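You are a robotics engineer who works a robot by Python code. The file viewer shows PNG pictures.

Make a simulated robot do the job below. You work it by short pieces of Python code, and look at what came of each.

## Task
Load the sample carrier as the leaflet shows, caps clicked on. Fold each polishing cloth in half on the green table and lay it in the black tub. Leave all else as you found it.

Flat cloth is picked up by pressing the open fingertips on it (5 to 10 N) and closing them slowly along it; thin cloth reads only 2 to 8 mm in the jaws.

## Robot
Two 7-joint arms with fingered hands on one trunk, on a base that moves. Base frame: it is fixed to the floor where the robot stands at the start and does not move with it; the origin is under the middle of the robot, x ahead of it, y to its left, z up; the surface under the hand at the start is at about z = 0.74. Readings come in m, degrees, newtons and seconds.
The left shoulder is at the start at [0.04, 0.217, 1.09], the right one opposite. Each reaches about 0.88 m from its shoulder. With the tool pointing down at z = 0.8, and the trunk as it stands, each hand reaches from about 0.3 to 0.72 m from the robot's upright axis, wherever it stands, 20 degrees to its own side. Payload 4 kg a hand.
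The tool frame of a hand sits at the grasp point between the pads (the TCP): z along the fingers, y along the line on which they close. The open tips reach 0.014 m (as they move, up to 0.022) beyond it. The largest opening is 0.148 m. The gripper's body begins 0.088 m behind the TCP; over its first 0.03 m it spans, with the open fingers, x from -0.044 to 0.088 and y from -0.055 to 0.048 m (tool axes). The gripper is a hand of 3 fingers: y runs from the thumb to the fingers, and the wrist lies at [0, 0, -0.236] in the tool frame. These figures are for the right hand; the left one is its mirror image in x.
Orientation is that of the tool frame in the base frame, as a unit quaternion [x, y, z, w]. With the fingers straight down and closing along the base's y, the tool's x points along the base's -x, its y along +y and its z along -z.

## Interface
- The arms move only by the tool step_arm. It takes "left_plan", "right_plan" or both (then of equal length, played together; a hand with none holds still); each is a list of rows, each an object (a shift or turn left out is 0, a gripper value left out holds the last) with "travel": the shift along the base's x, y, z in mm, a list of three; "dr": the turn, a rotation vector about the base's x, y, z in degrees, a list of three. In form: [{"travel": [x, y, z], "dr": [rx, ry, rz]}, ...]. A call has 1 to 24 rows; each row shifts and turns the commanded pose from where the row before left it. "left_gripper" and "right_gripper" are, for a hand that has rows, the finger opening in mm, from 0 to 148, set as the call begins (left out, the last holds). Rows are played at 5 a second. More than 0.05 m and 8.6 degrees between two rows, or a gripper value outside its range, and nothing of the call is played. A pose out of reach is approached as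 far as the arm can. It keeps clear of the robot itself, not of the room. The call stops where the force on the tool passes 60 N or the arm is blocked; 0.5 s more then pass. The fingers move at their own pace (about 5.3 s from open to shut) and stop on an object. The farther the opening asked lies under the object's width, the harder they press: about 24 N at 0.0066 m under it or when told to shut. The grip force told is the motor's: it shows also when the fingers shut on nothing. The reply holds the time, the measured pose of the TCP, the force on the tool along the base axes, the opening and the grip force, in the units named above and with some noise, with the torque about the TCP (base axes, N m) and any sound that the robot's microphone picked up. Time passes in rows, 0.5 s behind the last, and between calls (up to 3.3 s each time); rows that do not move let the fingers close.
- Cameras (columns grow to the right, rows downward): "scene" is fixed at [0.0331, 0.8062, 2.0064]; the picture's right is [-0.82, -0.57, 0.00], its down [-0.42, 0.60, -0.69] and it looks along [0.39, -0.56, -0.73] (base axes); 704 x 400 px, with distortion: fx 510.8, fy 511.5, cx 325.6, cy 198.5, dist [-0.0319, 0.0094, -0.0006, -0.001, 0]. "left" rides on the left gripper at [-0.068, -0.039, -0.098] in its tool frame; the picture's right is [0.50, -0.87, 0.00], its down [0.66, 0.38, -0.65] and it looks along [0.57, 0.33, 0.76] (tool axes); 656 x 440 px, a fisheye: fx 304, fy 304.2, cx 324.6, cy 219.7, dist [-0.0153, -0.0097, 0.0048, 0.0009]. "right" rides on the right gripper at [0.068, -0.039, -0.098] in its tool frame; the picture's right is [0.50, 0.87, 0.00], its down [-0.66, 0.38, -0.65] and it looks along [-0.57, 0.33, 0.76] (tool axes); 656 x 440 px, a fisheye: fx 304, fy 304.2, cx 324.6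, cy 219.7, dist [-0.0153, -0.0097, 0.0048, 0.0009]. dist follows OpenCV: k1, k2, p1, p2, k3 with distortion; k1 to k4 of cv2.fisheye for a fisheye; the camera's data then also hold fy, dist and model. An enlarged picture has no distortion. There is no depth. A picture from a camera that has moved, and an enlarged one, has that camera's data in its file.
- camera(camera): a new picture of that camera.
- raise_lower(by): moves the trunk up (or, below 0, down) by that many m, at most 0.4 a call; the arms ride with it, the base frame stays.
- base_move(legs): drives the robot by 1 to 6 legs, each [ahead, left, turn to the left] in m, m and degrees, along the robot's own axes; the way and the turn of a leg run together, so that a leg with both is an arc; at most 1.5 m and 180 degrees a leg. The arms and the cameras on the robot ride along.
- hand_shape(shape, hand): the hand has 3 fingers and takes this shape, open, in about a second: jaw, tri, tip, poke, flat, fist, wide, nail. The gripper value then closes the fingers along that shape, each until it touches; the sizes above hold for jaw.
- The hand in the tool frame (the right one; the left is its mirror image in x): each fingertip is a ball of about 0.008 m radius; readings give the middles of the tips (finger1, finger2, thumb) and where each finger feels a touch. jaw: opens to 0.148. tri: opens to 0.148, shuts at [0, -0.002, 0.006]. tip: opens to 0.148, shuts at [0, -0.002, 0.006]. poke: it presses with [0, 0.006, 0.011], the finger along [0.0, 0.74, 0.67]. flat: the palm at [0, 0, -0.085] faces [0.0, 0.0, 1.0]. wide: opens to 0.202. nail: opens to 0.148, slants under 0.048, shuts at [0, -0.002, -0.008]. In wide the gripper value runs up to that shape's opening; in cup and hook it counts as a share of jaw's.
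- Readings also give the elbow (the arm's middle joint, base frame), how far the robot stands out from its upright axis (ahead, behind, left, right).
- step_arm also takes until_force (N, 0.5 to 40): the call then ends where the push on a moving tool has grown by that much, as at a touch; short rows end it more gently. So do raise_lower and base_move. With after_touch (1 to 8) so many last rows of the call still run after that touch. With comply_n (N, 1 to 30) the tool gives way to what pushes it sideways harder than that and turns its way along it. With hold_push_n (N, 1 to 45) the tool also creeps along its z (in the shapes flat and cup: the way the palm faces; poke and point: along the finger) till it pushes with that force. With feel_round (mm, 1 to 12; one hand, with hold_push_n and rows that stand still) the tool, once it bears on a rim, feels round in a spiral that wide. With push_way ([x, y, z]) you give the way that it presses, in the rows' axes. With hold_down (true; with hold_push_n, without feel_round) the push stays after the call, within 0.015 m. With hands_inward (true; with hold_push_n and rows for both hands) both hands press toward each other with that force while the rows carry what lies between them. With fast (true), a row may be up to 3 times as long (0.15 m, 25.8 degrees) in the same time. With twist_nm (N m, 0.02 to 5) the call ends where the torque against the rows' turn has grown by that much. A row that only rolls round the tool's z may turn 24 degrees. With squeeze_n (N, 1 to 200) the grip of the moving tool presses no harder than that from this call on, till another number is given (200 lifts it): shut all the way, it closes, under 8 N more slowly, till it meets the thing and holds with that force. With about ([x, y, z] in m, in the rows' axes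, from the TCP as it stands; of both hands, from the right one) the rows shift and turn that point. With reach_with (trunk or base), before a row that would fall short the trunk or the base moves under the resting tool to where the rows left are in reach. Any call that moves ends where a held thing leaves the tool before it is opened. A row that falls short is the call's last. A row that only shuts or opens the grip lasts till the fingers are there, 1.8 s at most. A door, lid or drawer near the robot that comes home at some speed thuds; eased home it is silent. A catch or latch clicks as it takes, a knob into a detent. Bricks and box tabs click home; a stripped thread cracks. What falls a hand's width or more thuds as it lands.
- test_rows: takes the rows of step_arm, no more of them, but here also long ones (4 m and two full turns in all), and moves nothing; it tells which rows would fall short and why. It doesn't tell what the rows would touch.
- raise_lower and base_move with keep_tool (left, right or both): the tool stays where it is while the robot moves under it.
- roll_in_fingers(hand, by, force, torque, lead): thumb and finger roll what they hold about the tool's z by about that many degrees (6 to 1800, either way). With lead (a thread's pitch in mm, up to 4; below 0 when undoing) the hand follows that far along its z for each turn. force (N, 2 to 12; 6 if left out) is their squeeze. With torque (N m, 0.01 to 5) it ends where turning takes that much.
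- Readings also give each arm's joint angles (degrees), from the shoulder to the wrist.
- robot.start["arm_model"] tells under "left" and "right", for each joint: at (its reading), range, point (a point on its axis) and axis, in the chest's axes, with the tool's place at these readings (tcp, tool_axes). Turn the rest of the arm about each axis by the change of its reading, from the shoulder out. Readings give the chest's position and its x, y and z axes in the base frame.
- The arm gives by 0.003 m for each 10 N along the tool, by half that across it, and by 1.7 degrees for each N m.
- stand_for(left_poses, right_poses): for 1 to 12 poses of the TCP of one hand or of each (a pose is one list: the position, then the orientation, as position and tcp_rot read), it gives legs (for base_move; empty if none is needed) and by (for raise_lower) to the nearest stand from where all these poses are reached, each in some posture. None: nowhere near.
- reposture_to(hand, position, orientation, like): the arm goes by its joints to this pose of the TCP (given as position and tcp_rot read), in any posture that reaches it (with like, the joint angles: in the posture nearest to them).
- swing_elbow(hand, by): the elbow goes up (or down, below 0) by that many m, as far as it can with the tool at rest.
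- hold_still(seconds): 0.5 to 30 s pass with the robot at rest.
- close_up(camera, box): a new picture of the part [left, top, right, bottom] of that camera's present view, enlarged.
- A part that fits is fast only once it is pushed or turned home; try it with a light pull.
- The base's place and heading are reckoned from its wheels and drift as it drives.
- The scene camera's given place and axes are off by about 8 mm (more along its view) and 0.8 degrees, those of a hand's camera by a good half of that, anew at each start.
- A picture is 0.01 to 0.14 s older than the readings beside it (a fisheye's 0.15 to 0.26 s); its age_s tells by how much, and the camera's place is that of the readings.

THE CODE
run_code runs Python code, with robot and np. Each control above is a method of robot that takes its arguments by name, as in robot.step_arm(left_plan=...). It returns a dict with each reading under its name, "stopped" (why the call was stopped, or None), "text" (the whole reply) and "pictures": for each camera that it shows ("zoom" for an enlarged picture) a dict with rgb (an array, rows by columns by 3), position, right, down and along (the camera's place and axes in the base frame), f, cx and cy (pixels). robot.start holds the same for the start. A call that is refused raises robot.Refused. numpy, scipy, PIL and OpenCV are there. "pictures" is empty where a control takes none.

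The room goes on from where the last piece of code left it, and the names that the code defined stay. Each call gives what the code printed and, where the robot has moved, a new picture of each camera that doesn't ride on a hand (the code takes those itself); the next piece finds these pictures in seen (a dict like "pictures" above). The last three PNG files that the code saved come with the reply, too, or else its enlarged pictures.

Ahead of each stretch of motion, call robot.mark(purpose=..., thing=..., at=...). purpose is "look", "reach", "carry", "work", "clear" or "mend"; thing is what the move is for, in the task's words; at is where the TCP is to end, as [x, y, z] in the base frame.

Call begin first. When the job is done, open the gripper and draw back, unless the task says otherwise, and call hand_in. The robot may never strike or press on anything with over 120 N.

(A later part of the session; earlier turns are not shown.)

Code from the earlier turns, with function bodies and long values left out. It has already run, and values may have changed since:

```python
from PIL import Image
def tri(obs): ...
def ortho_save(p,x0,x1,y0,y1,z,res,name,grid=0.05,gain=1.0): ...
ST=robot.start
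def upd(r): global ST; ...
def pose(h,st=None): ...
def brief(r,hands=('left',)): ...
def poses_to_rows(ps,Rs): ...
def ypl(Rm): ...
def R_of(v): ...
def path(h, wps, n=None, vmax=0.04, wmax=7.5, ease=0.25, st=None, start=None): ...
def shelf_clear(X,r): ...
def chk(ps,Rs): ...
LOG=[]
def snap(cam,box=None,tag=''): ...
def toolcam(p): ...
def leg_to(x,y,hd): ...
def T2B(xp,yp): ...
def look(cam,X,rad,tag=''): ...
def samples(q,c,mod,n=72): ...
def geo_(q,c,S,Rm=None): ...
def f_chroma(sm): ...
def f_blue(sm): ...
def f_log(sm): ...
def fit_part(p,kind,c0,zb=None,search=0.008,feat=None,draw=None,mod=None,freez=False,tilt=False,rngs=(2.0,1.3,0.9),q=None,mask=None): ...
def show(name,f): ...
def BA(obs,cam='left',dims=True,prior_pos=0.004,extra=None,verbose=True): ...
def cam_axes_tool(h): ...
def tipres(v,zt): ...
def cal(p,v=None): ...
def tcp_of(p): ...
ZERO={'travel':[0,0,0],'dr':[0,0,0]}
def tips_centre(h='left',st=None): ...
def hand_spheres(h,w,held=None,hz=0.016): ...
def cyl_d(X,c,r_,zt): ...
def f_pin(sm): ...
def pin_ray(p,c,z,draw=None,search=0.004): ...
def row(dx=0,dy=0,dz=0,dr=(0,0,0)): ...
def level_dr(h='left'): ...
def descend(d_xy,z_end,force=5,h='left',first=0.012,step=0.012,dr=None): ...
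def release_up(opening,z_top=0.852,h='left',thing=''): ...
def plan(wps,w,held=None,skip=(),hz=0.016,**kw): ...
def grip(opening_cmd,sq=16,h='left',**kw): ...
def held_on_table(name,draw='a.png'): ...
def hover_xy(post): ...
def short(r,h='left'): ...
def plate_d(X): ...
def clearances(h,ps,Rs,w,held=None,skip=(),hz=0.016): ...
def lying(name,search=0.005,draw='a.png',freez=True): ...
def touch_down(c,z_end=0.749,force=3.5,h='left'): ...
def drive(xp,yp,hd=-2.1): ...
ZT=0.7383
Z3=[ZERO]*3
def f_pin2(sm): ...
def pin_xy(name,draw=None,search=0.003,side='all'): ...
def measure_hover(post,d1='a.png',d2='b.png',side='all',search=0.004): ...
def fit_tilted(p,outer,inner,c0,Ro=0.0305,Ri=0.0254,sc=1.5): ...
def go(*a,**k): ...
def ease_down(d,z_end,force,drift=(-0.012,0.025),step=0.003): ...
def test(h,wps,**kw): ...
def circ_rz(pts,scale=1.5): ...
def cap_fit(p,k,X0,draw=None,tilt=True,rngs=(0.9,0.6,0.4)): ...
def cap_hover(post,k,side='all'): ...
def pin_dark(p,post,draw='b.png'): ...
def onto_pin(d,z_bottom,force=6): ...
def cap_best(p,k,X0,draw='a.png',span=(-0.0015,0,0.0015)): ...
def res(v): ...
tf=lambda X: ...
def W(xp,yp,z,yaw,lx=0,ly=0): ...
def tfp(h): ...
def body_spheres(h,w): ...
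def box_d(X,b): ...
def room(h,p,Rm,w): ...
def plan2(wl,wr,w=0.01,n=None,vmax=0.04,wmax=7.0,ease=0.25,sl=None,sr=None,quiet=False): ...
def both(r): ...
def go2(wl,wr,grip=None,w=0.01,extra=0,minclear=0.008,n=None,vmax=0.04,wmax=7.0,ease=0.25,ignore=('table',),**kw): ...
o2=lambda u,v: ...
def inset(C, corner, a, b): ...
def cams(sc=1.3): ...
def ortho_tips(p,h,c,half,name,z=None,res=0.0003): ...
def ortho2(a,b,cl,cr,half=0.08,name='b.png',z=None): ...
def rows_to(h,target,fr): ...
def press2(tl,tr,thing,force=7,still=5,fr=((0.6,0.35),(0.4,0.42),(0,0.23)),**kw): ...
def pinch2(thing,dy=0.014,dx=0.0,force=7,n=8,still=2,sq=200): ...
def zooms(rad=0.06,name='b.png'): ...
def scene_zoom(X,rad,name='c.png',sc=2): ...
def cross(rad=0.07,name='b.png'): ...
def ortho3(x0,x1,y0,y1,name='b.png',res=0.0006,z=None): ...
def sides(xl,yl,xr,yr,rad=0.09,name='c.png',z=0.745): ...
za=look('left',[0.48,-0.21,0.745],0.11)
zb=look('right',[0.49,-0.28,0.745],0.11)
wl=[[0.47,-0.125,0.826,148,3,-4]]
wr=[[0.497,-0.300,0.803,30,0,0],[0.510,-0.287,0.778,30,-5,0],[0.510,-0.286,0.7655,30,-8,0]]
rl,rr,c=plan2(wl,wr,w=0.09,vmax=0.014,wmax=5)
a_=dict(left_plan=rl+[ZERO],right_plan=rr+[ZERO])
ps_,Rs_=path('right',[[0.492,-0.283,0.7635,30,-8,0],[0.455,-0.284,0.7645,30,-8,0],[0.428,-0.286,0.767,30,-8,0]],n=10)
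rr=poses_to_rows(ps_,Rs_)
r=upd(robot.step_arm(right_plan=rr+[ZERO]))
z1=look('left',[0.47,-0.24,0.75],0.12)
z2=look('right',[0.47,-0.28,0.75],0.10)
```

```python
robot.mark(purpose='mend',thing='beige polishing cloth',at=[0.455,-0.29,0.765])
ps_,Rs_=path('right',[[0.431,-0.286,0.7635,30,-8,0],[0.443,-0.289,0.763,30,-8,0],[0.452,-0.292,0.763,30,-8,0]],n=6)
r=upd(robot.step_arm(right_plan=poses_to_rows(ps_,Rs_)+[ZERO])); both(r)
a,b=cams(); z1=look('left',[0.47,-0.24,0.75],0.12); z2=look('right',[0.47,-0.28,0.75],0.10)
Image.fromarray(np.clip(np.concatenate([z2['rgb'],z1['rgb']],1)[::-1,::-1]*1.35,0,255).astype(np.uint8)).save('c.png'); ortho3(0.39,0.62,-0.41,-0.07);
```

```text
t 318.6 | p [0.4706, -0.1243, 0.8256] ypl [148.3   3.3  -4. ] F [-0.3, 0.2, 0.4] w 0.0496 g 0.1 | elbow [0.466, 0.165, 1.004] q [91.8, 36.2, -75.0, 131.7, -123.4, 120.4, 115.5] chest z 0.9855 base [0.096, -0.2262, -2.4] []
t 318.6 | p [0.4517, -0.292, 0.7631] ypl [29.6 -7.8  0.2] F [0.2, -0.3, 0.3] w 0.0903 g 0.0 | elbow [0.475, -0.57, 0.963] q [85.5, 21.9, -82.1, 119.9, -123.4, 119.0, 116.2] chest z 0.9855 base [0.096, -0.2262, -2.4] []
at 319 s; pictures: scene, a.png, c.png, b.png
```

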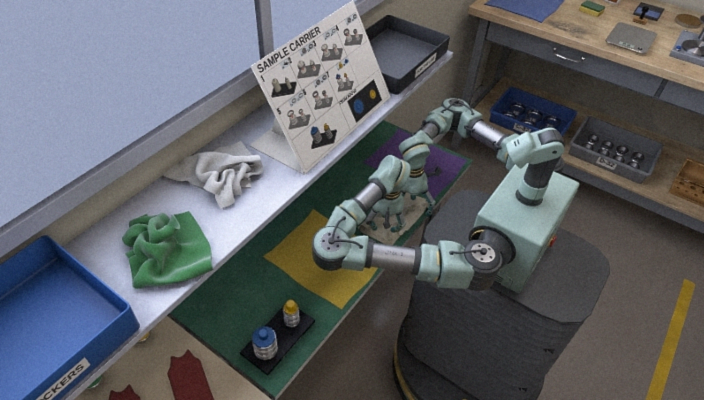

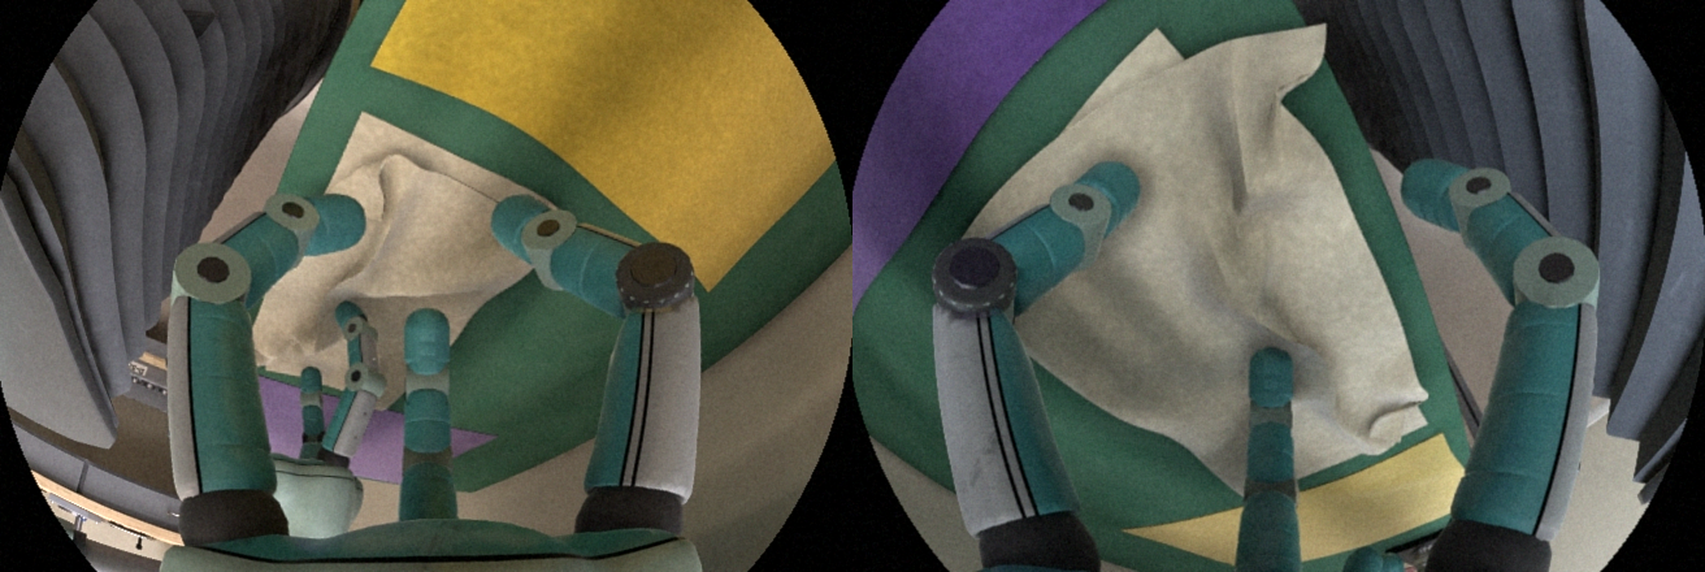

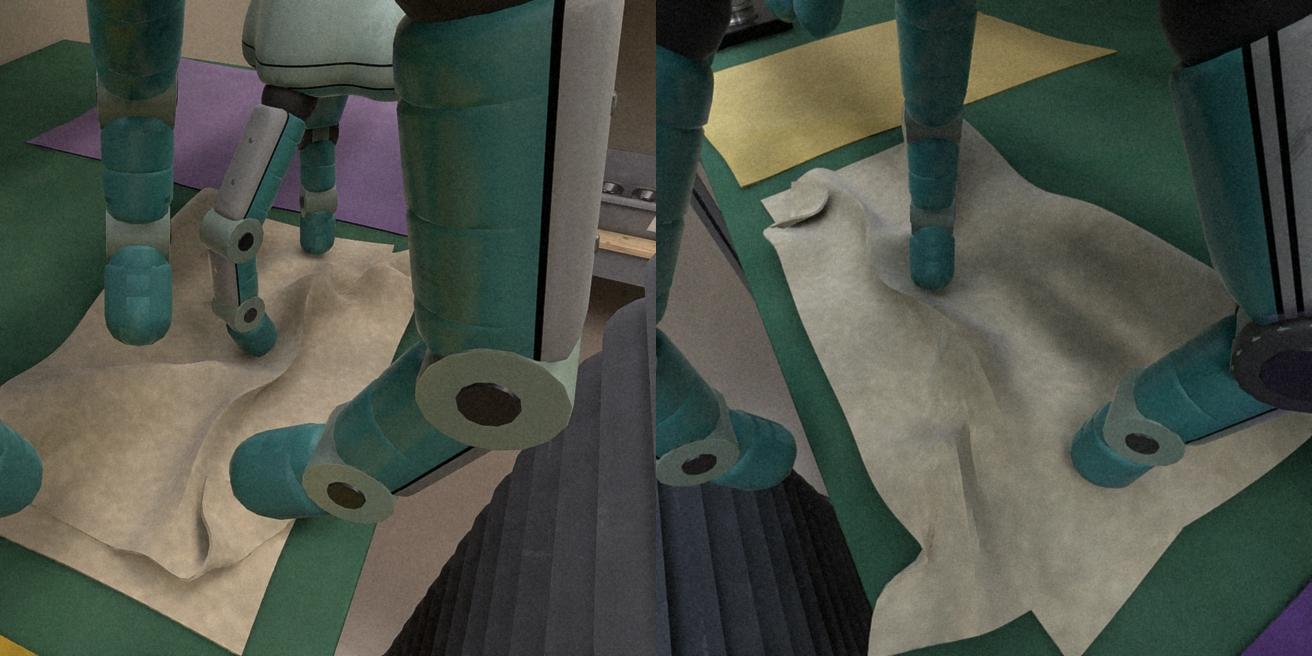

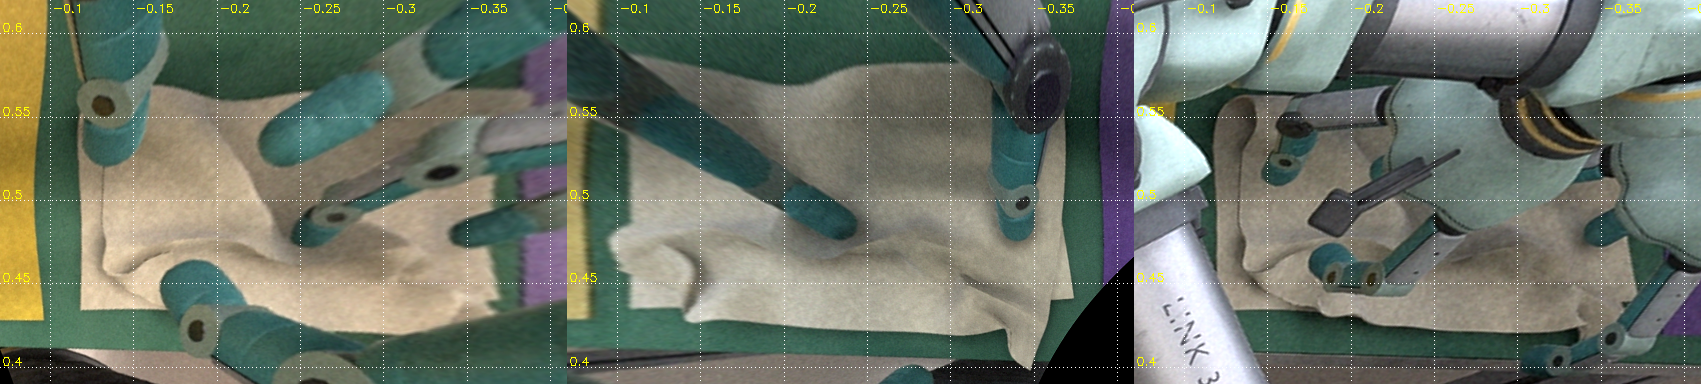

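```python
r=go('right',[[0.458,-0.298,0.785,30,-4,0],[0.475,-0.335,0.822,30,2,0]],vmax=0.02,grip=56,extra=Z3[:2]); short(r,'right')
za=look('left',[0.48,-0.21,0.745],0.13); zb=look('right',[0.49,-0.28,0.745],0.13)
ia=ortho_save(cal(za),0.38,0.60,-0.39,-0.10,ZT+0.008,0.00025,'a.png',grid=0.02,gain=1.35)
ib=ortho_save(cal(zb),0.38,0.60,-0.39,-0.10,ZT+0.008,0.00025,'b.png',grid=0.02,gain=1.5)
z1=look('left',[0.45,-0.32,0.748],0.07); z2=look('right',[0.47,-0.16,0.748],0.07); z3=look('left',[0.46,-0.15,0.748],0.05); z4=look('right',[0.44,-0.34,0.748],0.05)
Image.fromarray(np.clip(np.concatenate([np.concatenate([z4['rgb'],z3['rgb']],1),np.concatenate([z1['rgb'],z2['rgb']],1)],0)[::-1,::-1]*1.35,0,255).astype(np.uint8)).save('c.png')
```

```text
rows 8 clear 0.057
t 320.2 | p [0.4746, -0.3354, 0.822] ypl [30.2  1.8  0. ] F [0.1, 0.3, -0.4] w 0.0555 g 0.1 | elbow [0.457, -0.611, 1.017] q [94.4, 28.9, -79.9, 125.0, -123.3, 121.2, 112.9] chest z 0.9855 base [0.096, -0.2262, -2.4] []
at 320 s; pictures: scene, a.png, b.png, c.png
```

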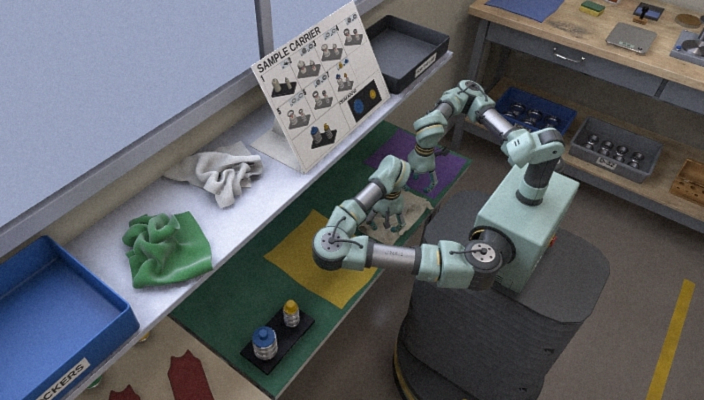

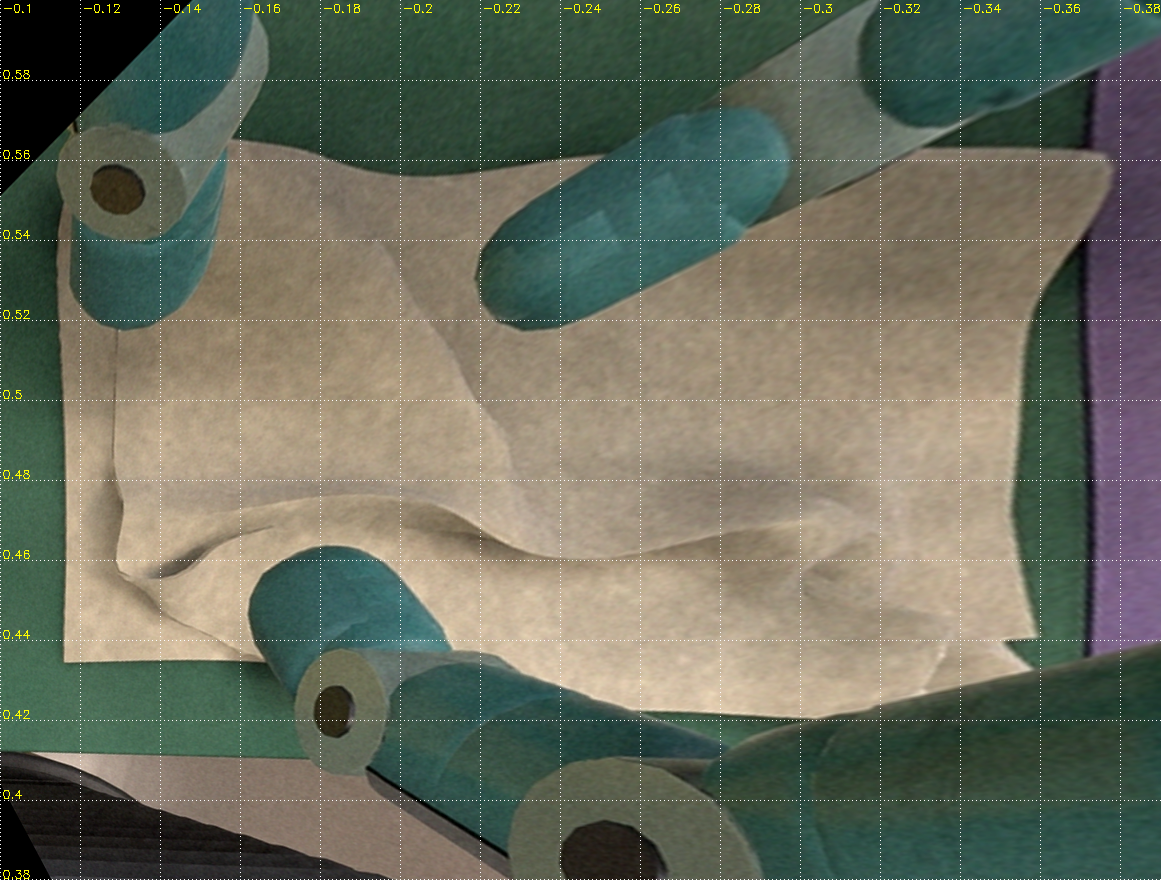

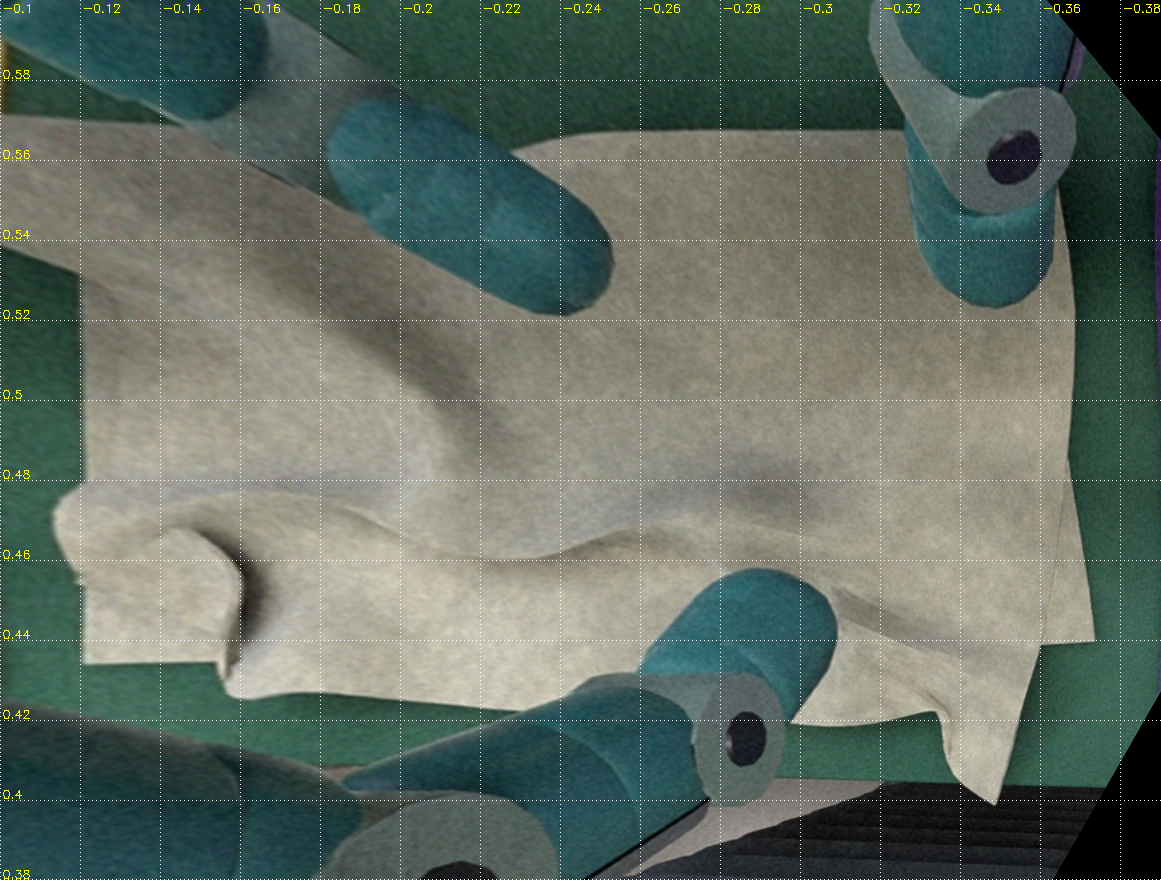

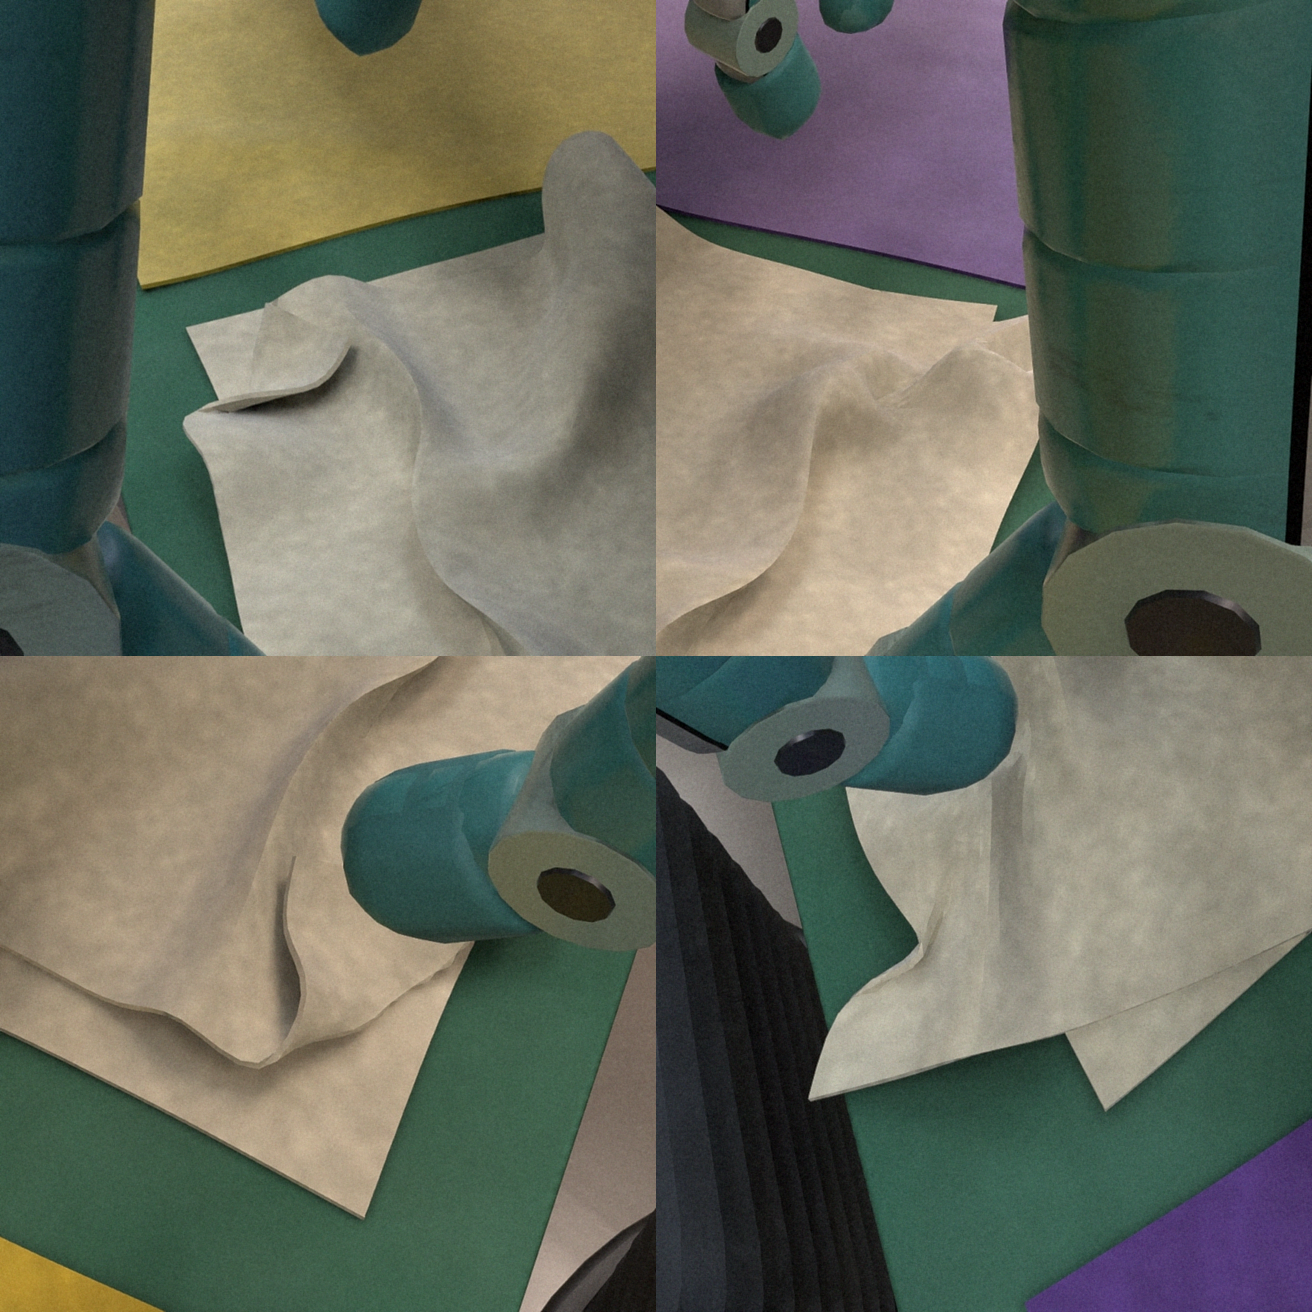

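```python
fl=lambda u,v: np.array([655.-u,655.-v])
for n_,u2,u3 in [('K',(355,347),(294,201)),('A',(266,303),(262,410)),('B',(190,415),(472,289)),('NL',(186,327),(364,561))]:
    X,e=tri([(z2,fl(*u2)),(cal(z3),fl(*u3))]); print(n_,X.round(4),np.round(e,4))
z5=look('right',[0.55,-0.14,0.76],0.06); z6=look('left',[0.55,-0.34,0.755],0.06); z7=look('left',[0.55,-0.13,0.76],0.05); z8=look('right',[0.55,-0.35,0.755],0.05)
Image.fromarray(np.clip(np.concatenate([np.concatenate([z8['rgb'],z7['rgb']],1),np.concatenate([z6['rgb'],z5['rgb']],1)],0)[::-1,::-1]*1.35,0,255).astype(np.uint8)).save('a.png')
sz=scene_zoom([0.52,-0.16,0.76],0.09,'b.png')
```

```text
K [ 0.4666 -0.1619  0.7553] [0.0004 0.0004]
A [ 0.4548 -0.1272  0.7514] [0.001 0.001]
B [ 0.4312 -0.1626  0.7505] [0.0034 0.0034]
NL [ 0.4344 -0.1168  0.7441] [0.0002 0.0002]
at 320 s; pictures: a.png, b.png
```

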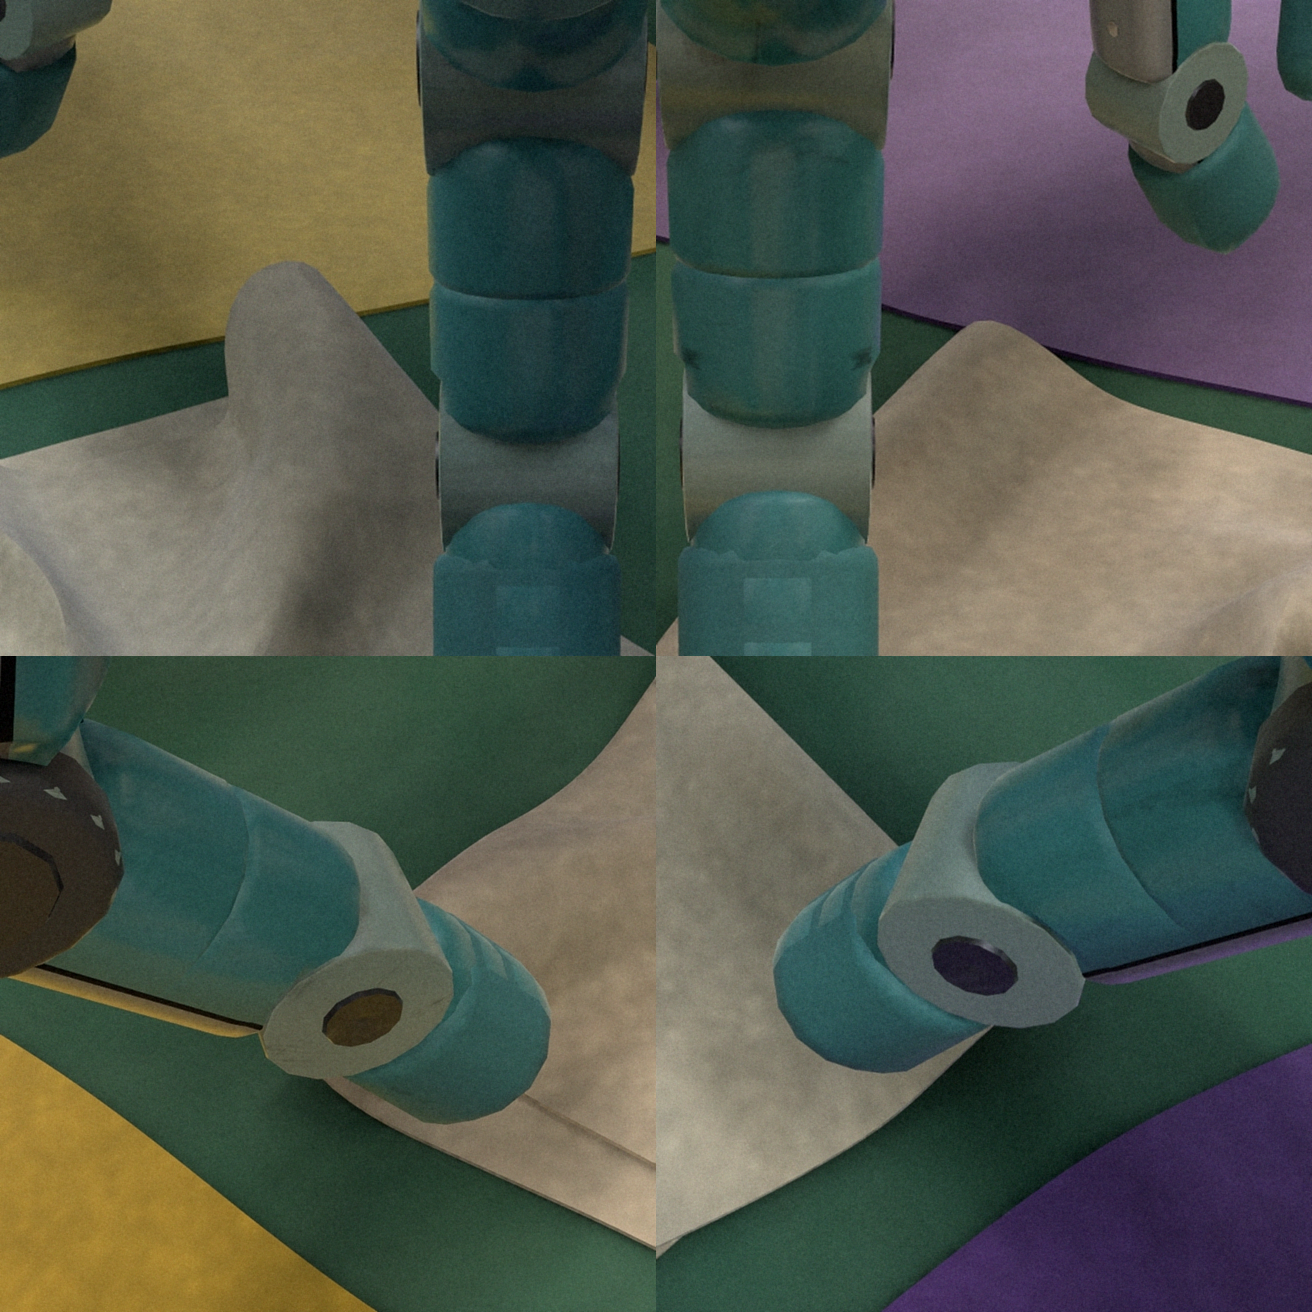

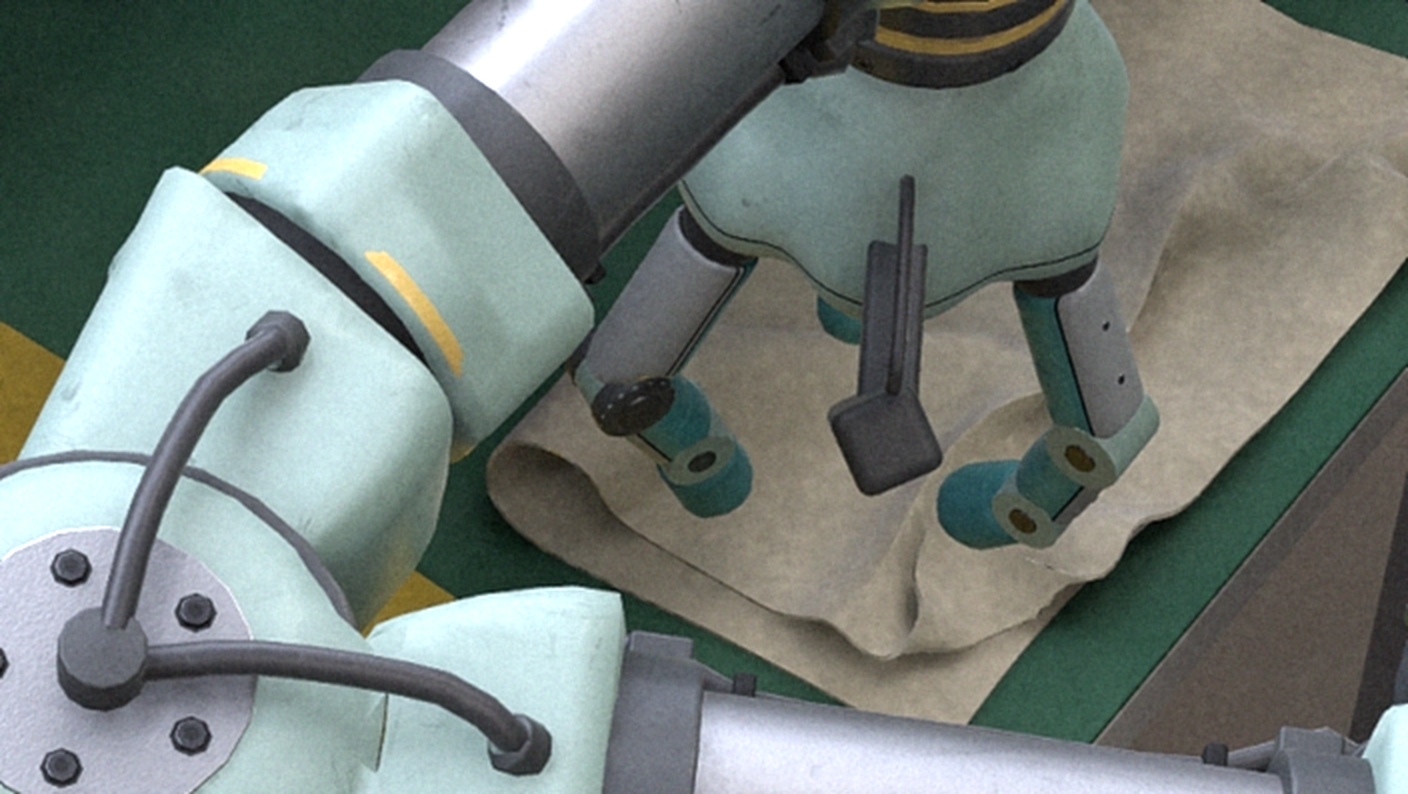

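```python
def tip_pose(X,tip_tool,yaw,lx,ly):
    Rm=R_of([yaw,lx,ly]); return [*(np.array(X)-Rm@np.array(tip_tool)),yaw,lx,ly]
r_=0.048; tt=[r_*0.866,r_*0.5,0.006]
print(R_of([148,0,0])@tt)
lx,ly=12*np.cos(np.radians(118)),12*np.sin(np.radians(118))
w=[tip_pose([0.478,-0.186,0.785],tt,148,lx*0.7,ly*0.7),tip_pose([0.473,-0.186,0.7535],tt,148,lx,ly)]
w2=[tip_pose([0.463,-0.163,0.753],tt,148,lx,ly),tip_pose([0.449,-0.138,0.756],tt,148,lx,ly),tip_pose([0.440,-0.124,0.762],tt,148,lx,ly)]
pr0=[*pose('right')[0],*ypl(pose('right')[1])]
rl,rr,c=plan2(w+w2,[pr0],w=0.08,vmax=0.014,wmax=5); print(np.round(w+w2,3)); print(robot.test_rows(left_plan=rl)['text'][:200])
```

```text
[ 0.0225 -0.0424 -0.006 ]
14 rows {'l:table': (0.006, 9.0), 'l:column': (0.022, 14.0)}
[[  0.456  -0.145   0.798 148.     -3.944   7.417]
 [  0.452  -0.146   0.769 148.     -5.634  10.595]
 [  0.442  -0.123   0.769 148.     -5.634  10.595]
 [  0.428  -0.098   0.772 148.     -5.634  10.595]
 [  0.419  -0.084   0.778 148.     -5.634  10.595]]
every row is in reach
left fingertips at the last pose, as now bent (base frame): [[0.386, -0.082, 0.776], [0.433, -0.111, 0.765], [0.435, -0.056, 0.775]]
at 320 s; pictures: scene
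```

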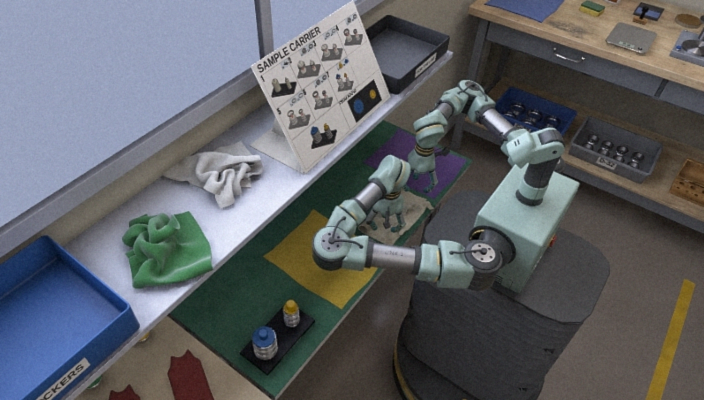

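```python
robot.mark(purpose='mend',thing='beige polishing cloth',at=w2[-1][:3])
r=go('left',w,grip=80,vmax=0.014,wmax=5,extra=Z3[:2]); short(r)
t,Rm=pose('left'); print(t+np.array(ST['left_fingertips'])@Rm.T)
def views(Xs,rad=0.06,name='a.png'):
    ims=[look(c_,X,rad)['rgb'][::-1,::-1] for c_,X in Xs]; Image.fromarray(np.clip(np.concatenate(ims,1)*1.35,0,255).astype(np.uint8)).save(name)
views([('left',[0.46,-0.16,0.75]),('right',[0.46,-0.16,0.75])])
```

```text
rows 9 clear 0.066
t 322.1 | p [0.4516, -0.1461, 0.7688] ypl [148.   -6.   10.4] F [1.1, 0.9, 0.8] w 0.0795 g 0.0 | elbow [0.499, 0.089, 0.991] q [90.5, 23.5, -87.4, 123.0, -124.8, 126.2, 116.2] chest z 0.9855 base [0.096, -0.2262, -2.4] []
[[ 0.4041 -0.1437  0.7678]
 [ 0.4724 -0.1852  0.7533]
 [ 0.4772 -0.1044  0.7678]]
at 322 s; pictures: scene, a.png
```

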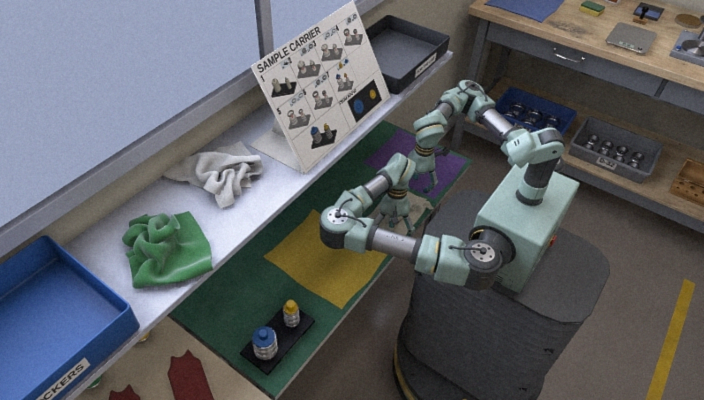

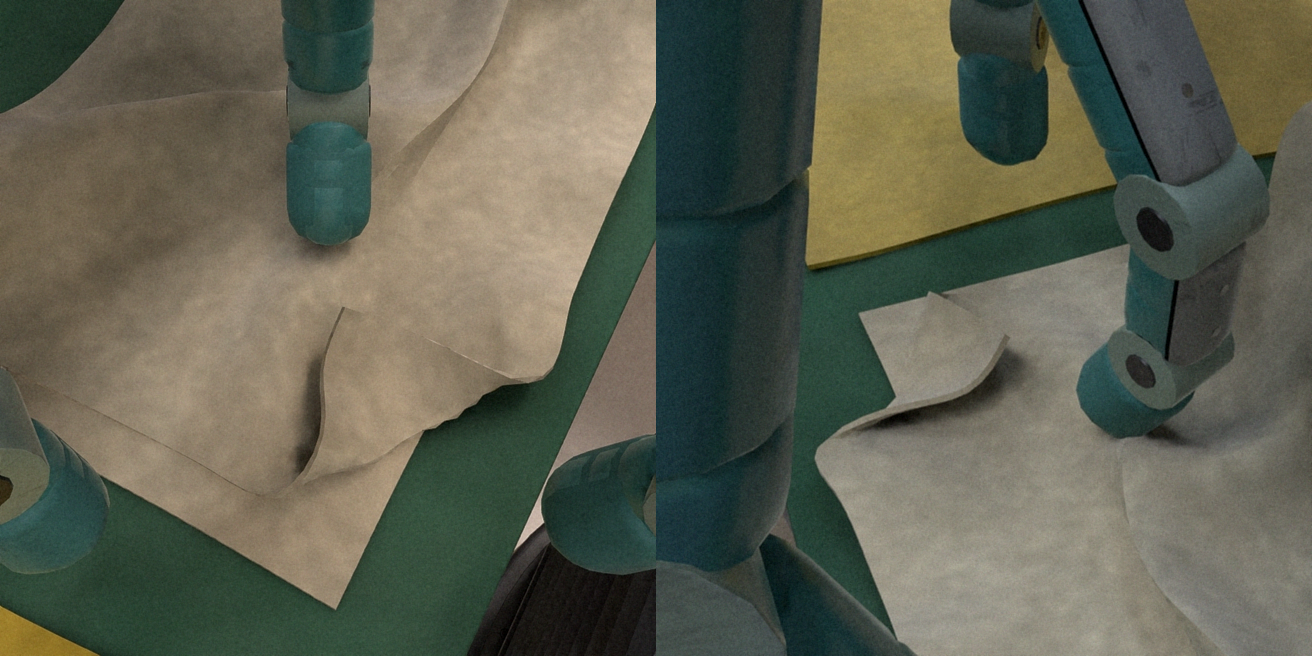

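```python
K,e=tri([(cal(LOG[-2]),fl(345,307)),(LOG[-1],fl(350,336))]); print(K,e)
w2=[tip_pose([K[0]+0.001,K[1]-0.004,0.753],tt,148,lx,ly),tip_pose([K[0]-0.012,K[1]+0.018,0.7555],tt,148,lx,ly),tip_pose([K[0]-0.023,K[1]+0.034,0.764],tt,148,lx,ly)]
print({k:round(v,3) for k,v in room('left',np.array(w2[-1][:3]),R_of(w2[-1][3:]),0.08)[0].items()})
r=go('left',w2,n=8,extra=Z3[:2]); short(r)
views([('left',[0.45,-0.15,0.75]),('right',[0.45,-0.15,0.75])],0.07); ortho3(0.39,0.62,-0.41,-0.07);
```

```text
[ 0.4574 -0.1632  0.7589] [np.float64(0.0005821655599138639), np.float64(0.0005821655599137606)]
{'shelf': np.float64(0.11), 'wall': np.float64(0.39), 'table': np.float64(0.017), 'tub': np.float64(0.248), 'leaflet': np.float64(0.146), 'PL': np.float64(0.387), 'PS': np.float64(0.292), 'column': np.float64(0.017)}
rows 10 clear 0.082
t 324.3 | p [0.4129, -0.0891, 0.7804] ypl [148.1  -5.7  10.7] F [1.1, 0.3, 1.1] w 0.0795 g 0.0 | elbow [0.479, 0.142, 0.994] q [91.0, 32.3, -84.9, 135.8, -122.8, 127.9, 119.6] chest z 0.9855 base [0.096, -0.2262, -2.4] []
at 324 s; pictures: scene, a.png, b.png
```

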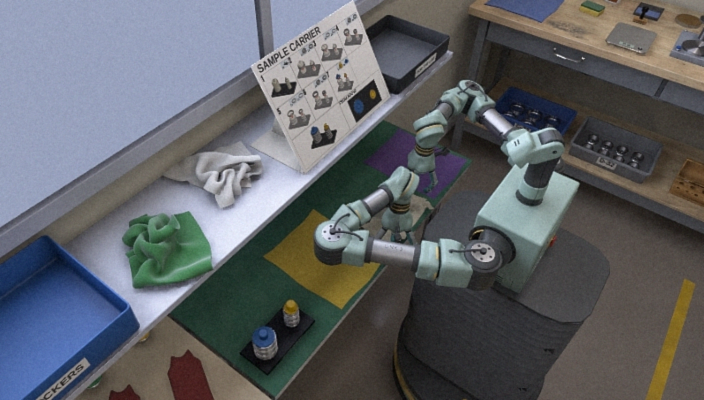

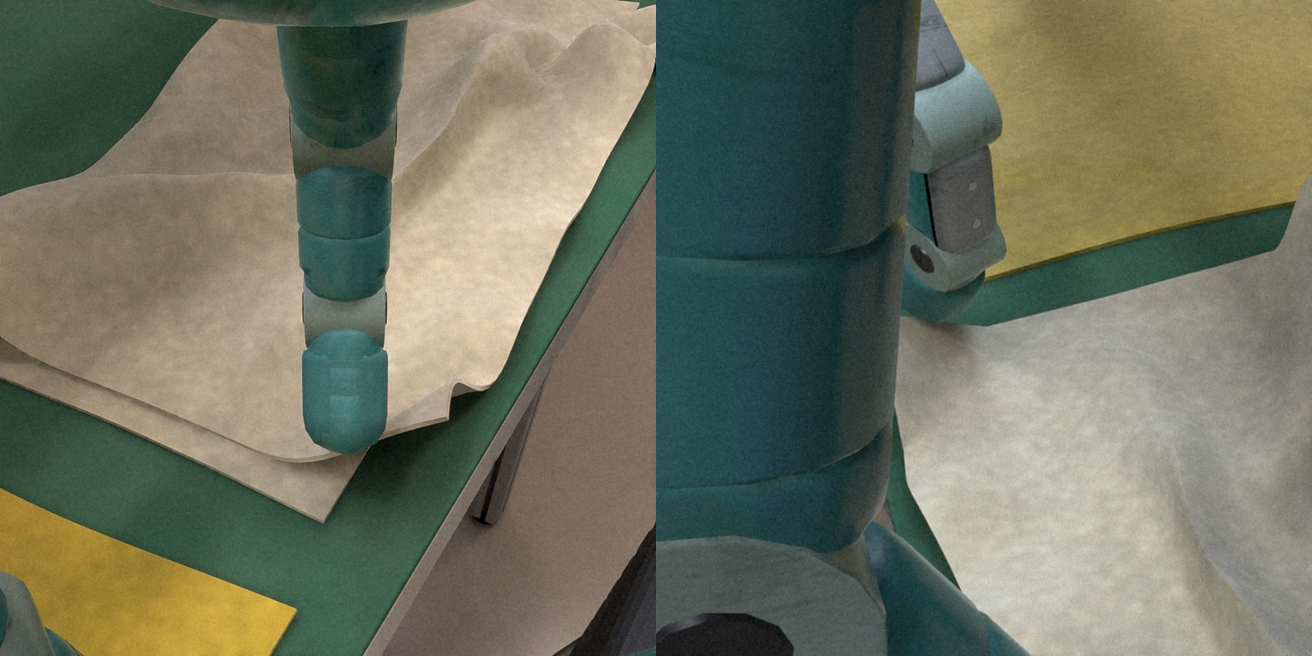

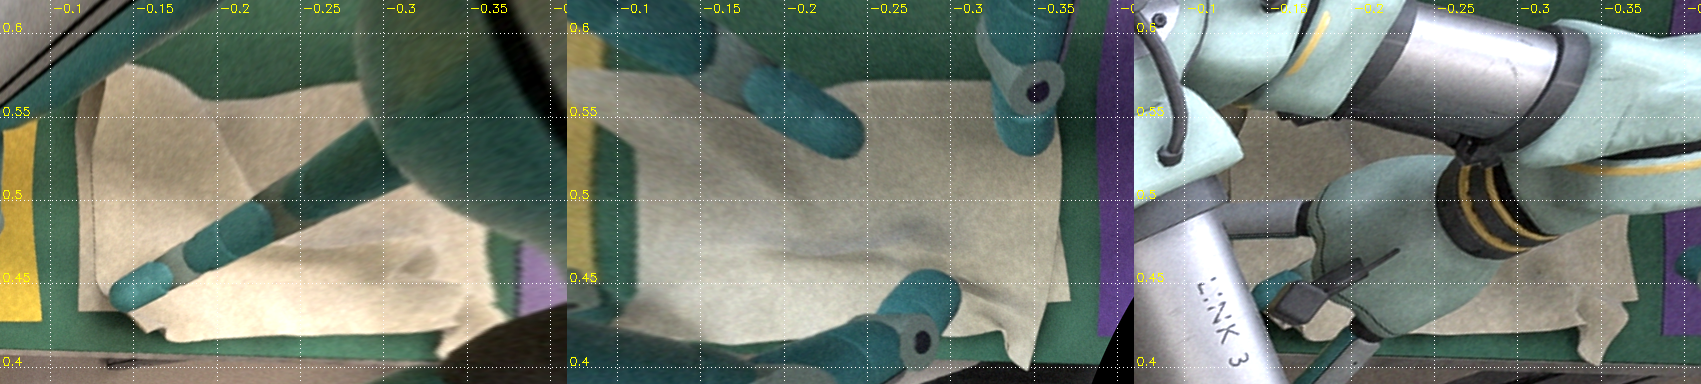

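```python
wl=[[0.44,-0.10,0.803,148,2,6],[0.50,-0.13,0.812,148,10,1],[0.553,-0.150,0.799,150,10,0]]
wr=[[0.515,-0.333,0.815,30,8,0],[0.553,-0.332,0.799,30,10,0]]
robot.mark(purpose='reach',thing='beige polishing cloth',at=[0.561,-0.150,0.758])
r=go2(wl,wr,grip=50,w=0.06,vmax=0.022,extra=2)
a,b=cams(); ortho3(0.39,0.62,-0.41,-0.07); 
views([('left',[0.55,-0.14,0.755]),('right',[0.55,-0.35,0.755])],0.06,'c.png')
```

```text
10 rows {'l:shelf': (0.035, 10.0), 'l:table': (0.019, 0.0), 'l:column': (0.017, 0.0), 'r:shelf': (0.03, 10.0), 'r:table': (0.039, 10.0)}
t 327.0 | p [0.5527, -0.1499, 0.7987] ypl [149.9   9.9   0.3] F [0.1, 0.4, 1.0] w 0.0511 g 0.0 | elbow [0.485, 0.126, 1.008] q [93.3, 29.6, -84.8, 118.5, -133.6, 116.9, 111.3] chest z 0.9855 base [0.096, -0.2262, -2.4] []
t 327.0 | p [0.5529, -0.3321, 0.7988] ypl [30.2 10.  -0.1] F [-0.8, 0.2, -0.6] w 0.0507 g 0.1 | elbow [0.46, -0.606, 1.01] q [93.7, 27.9, -85.5, 116.3, -132.6, 114.7, 107.6] chest z 0.9855 base [0.096, -0.2262, -2.4] []
at 327 s; pictures: scene, a.png, b.png, c.png
```

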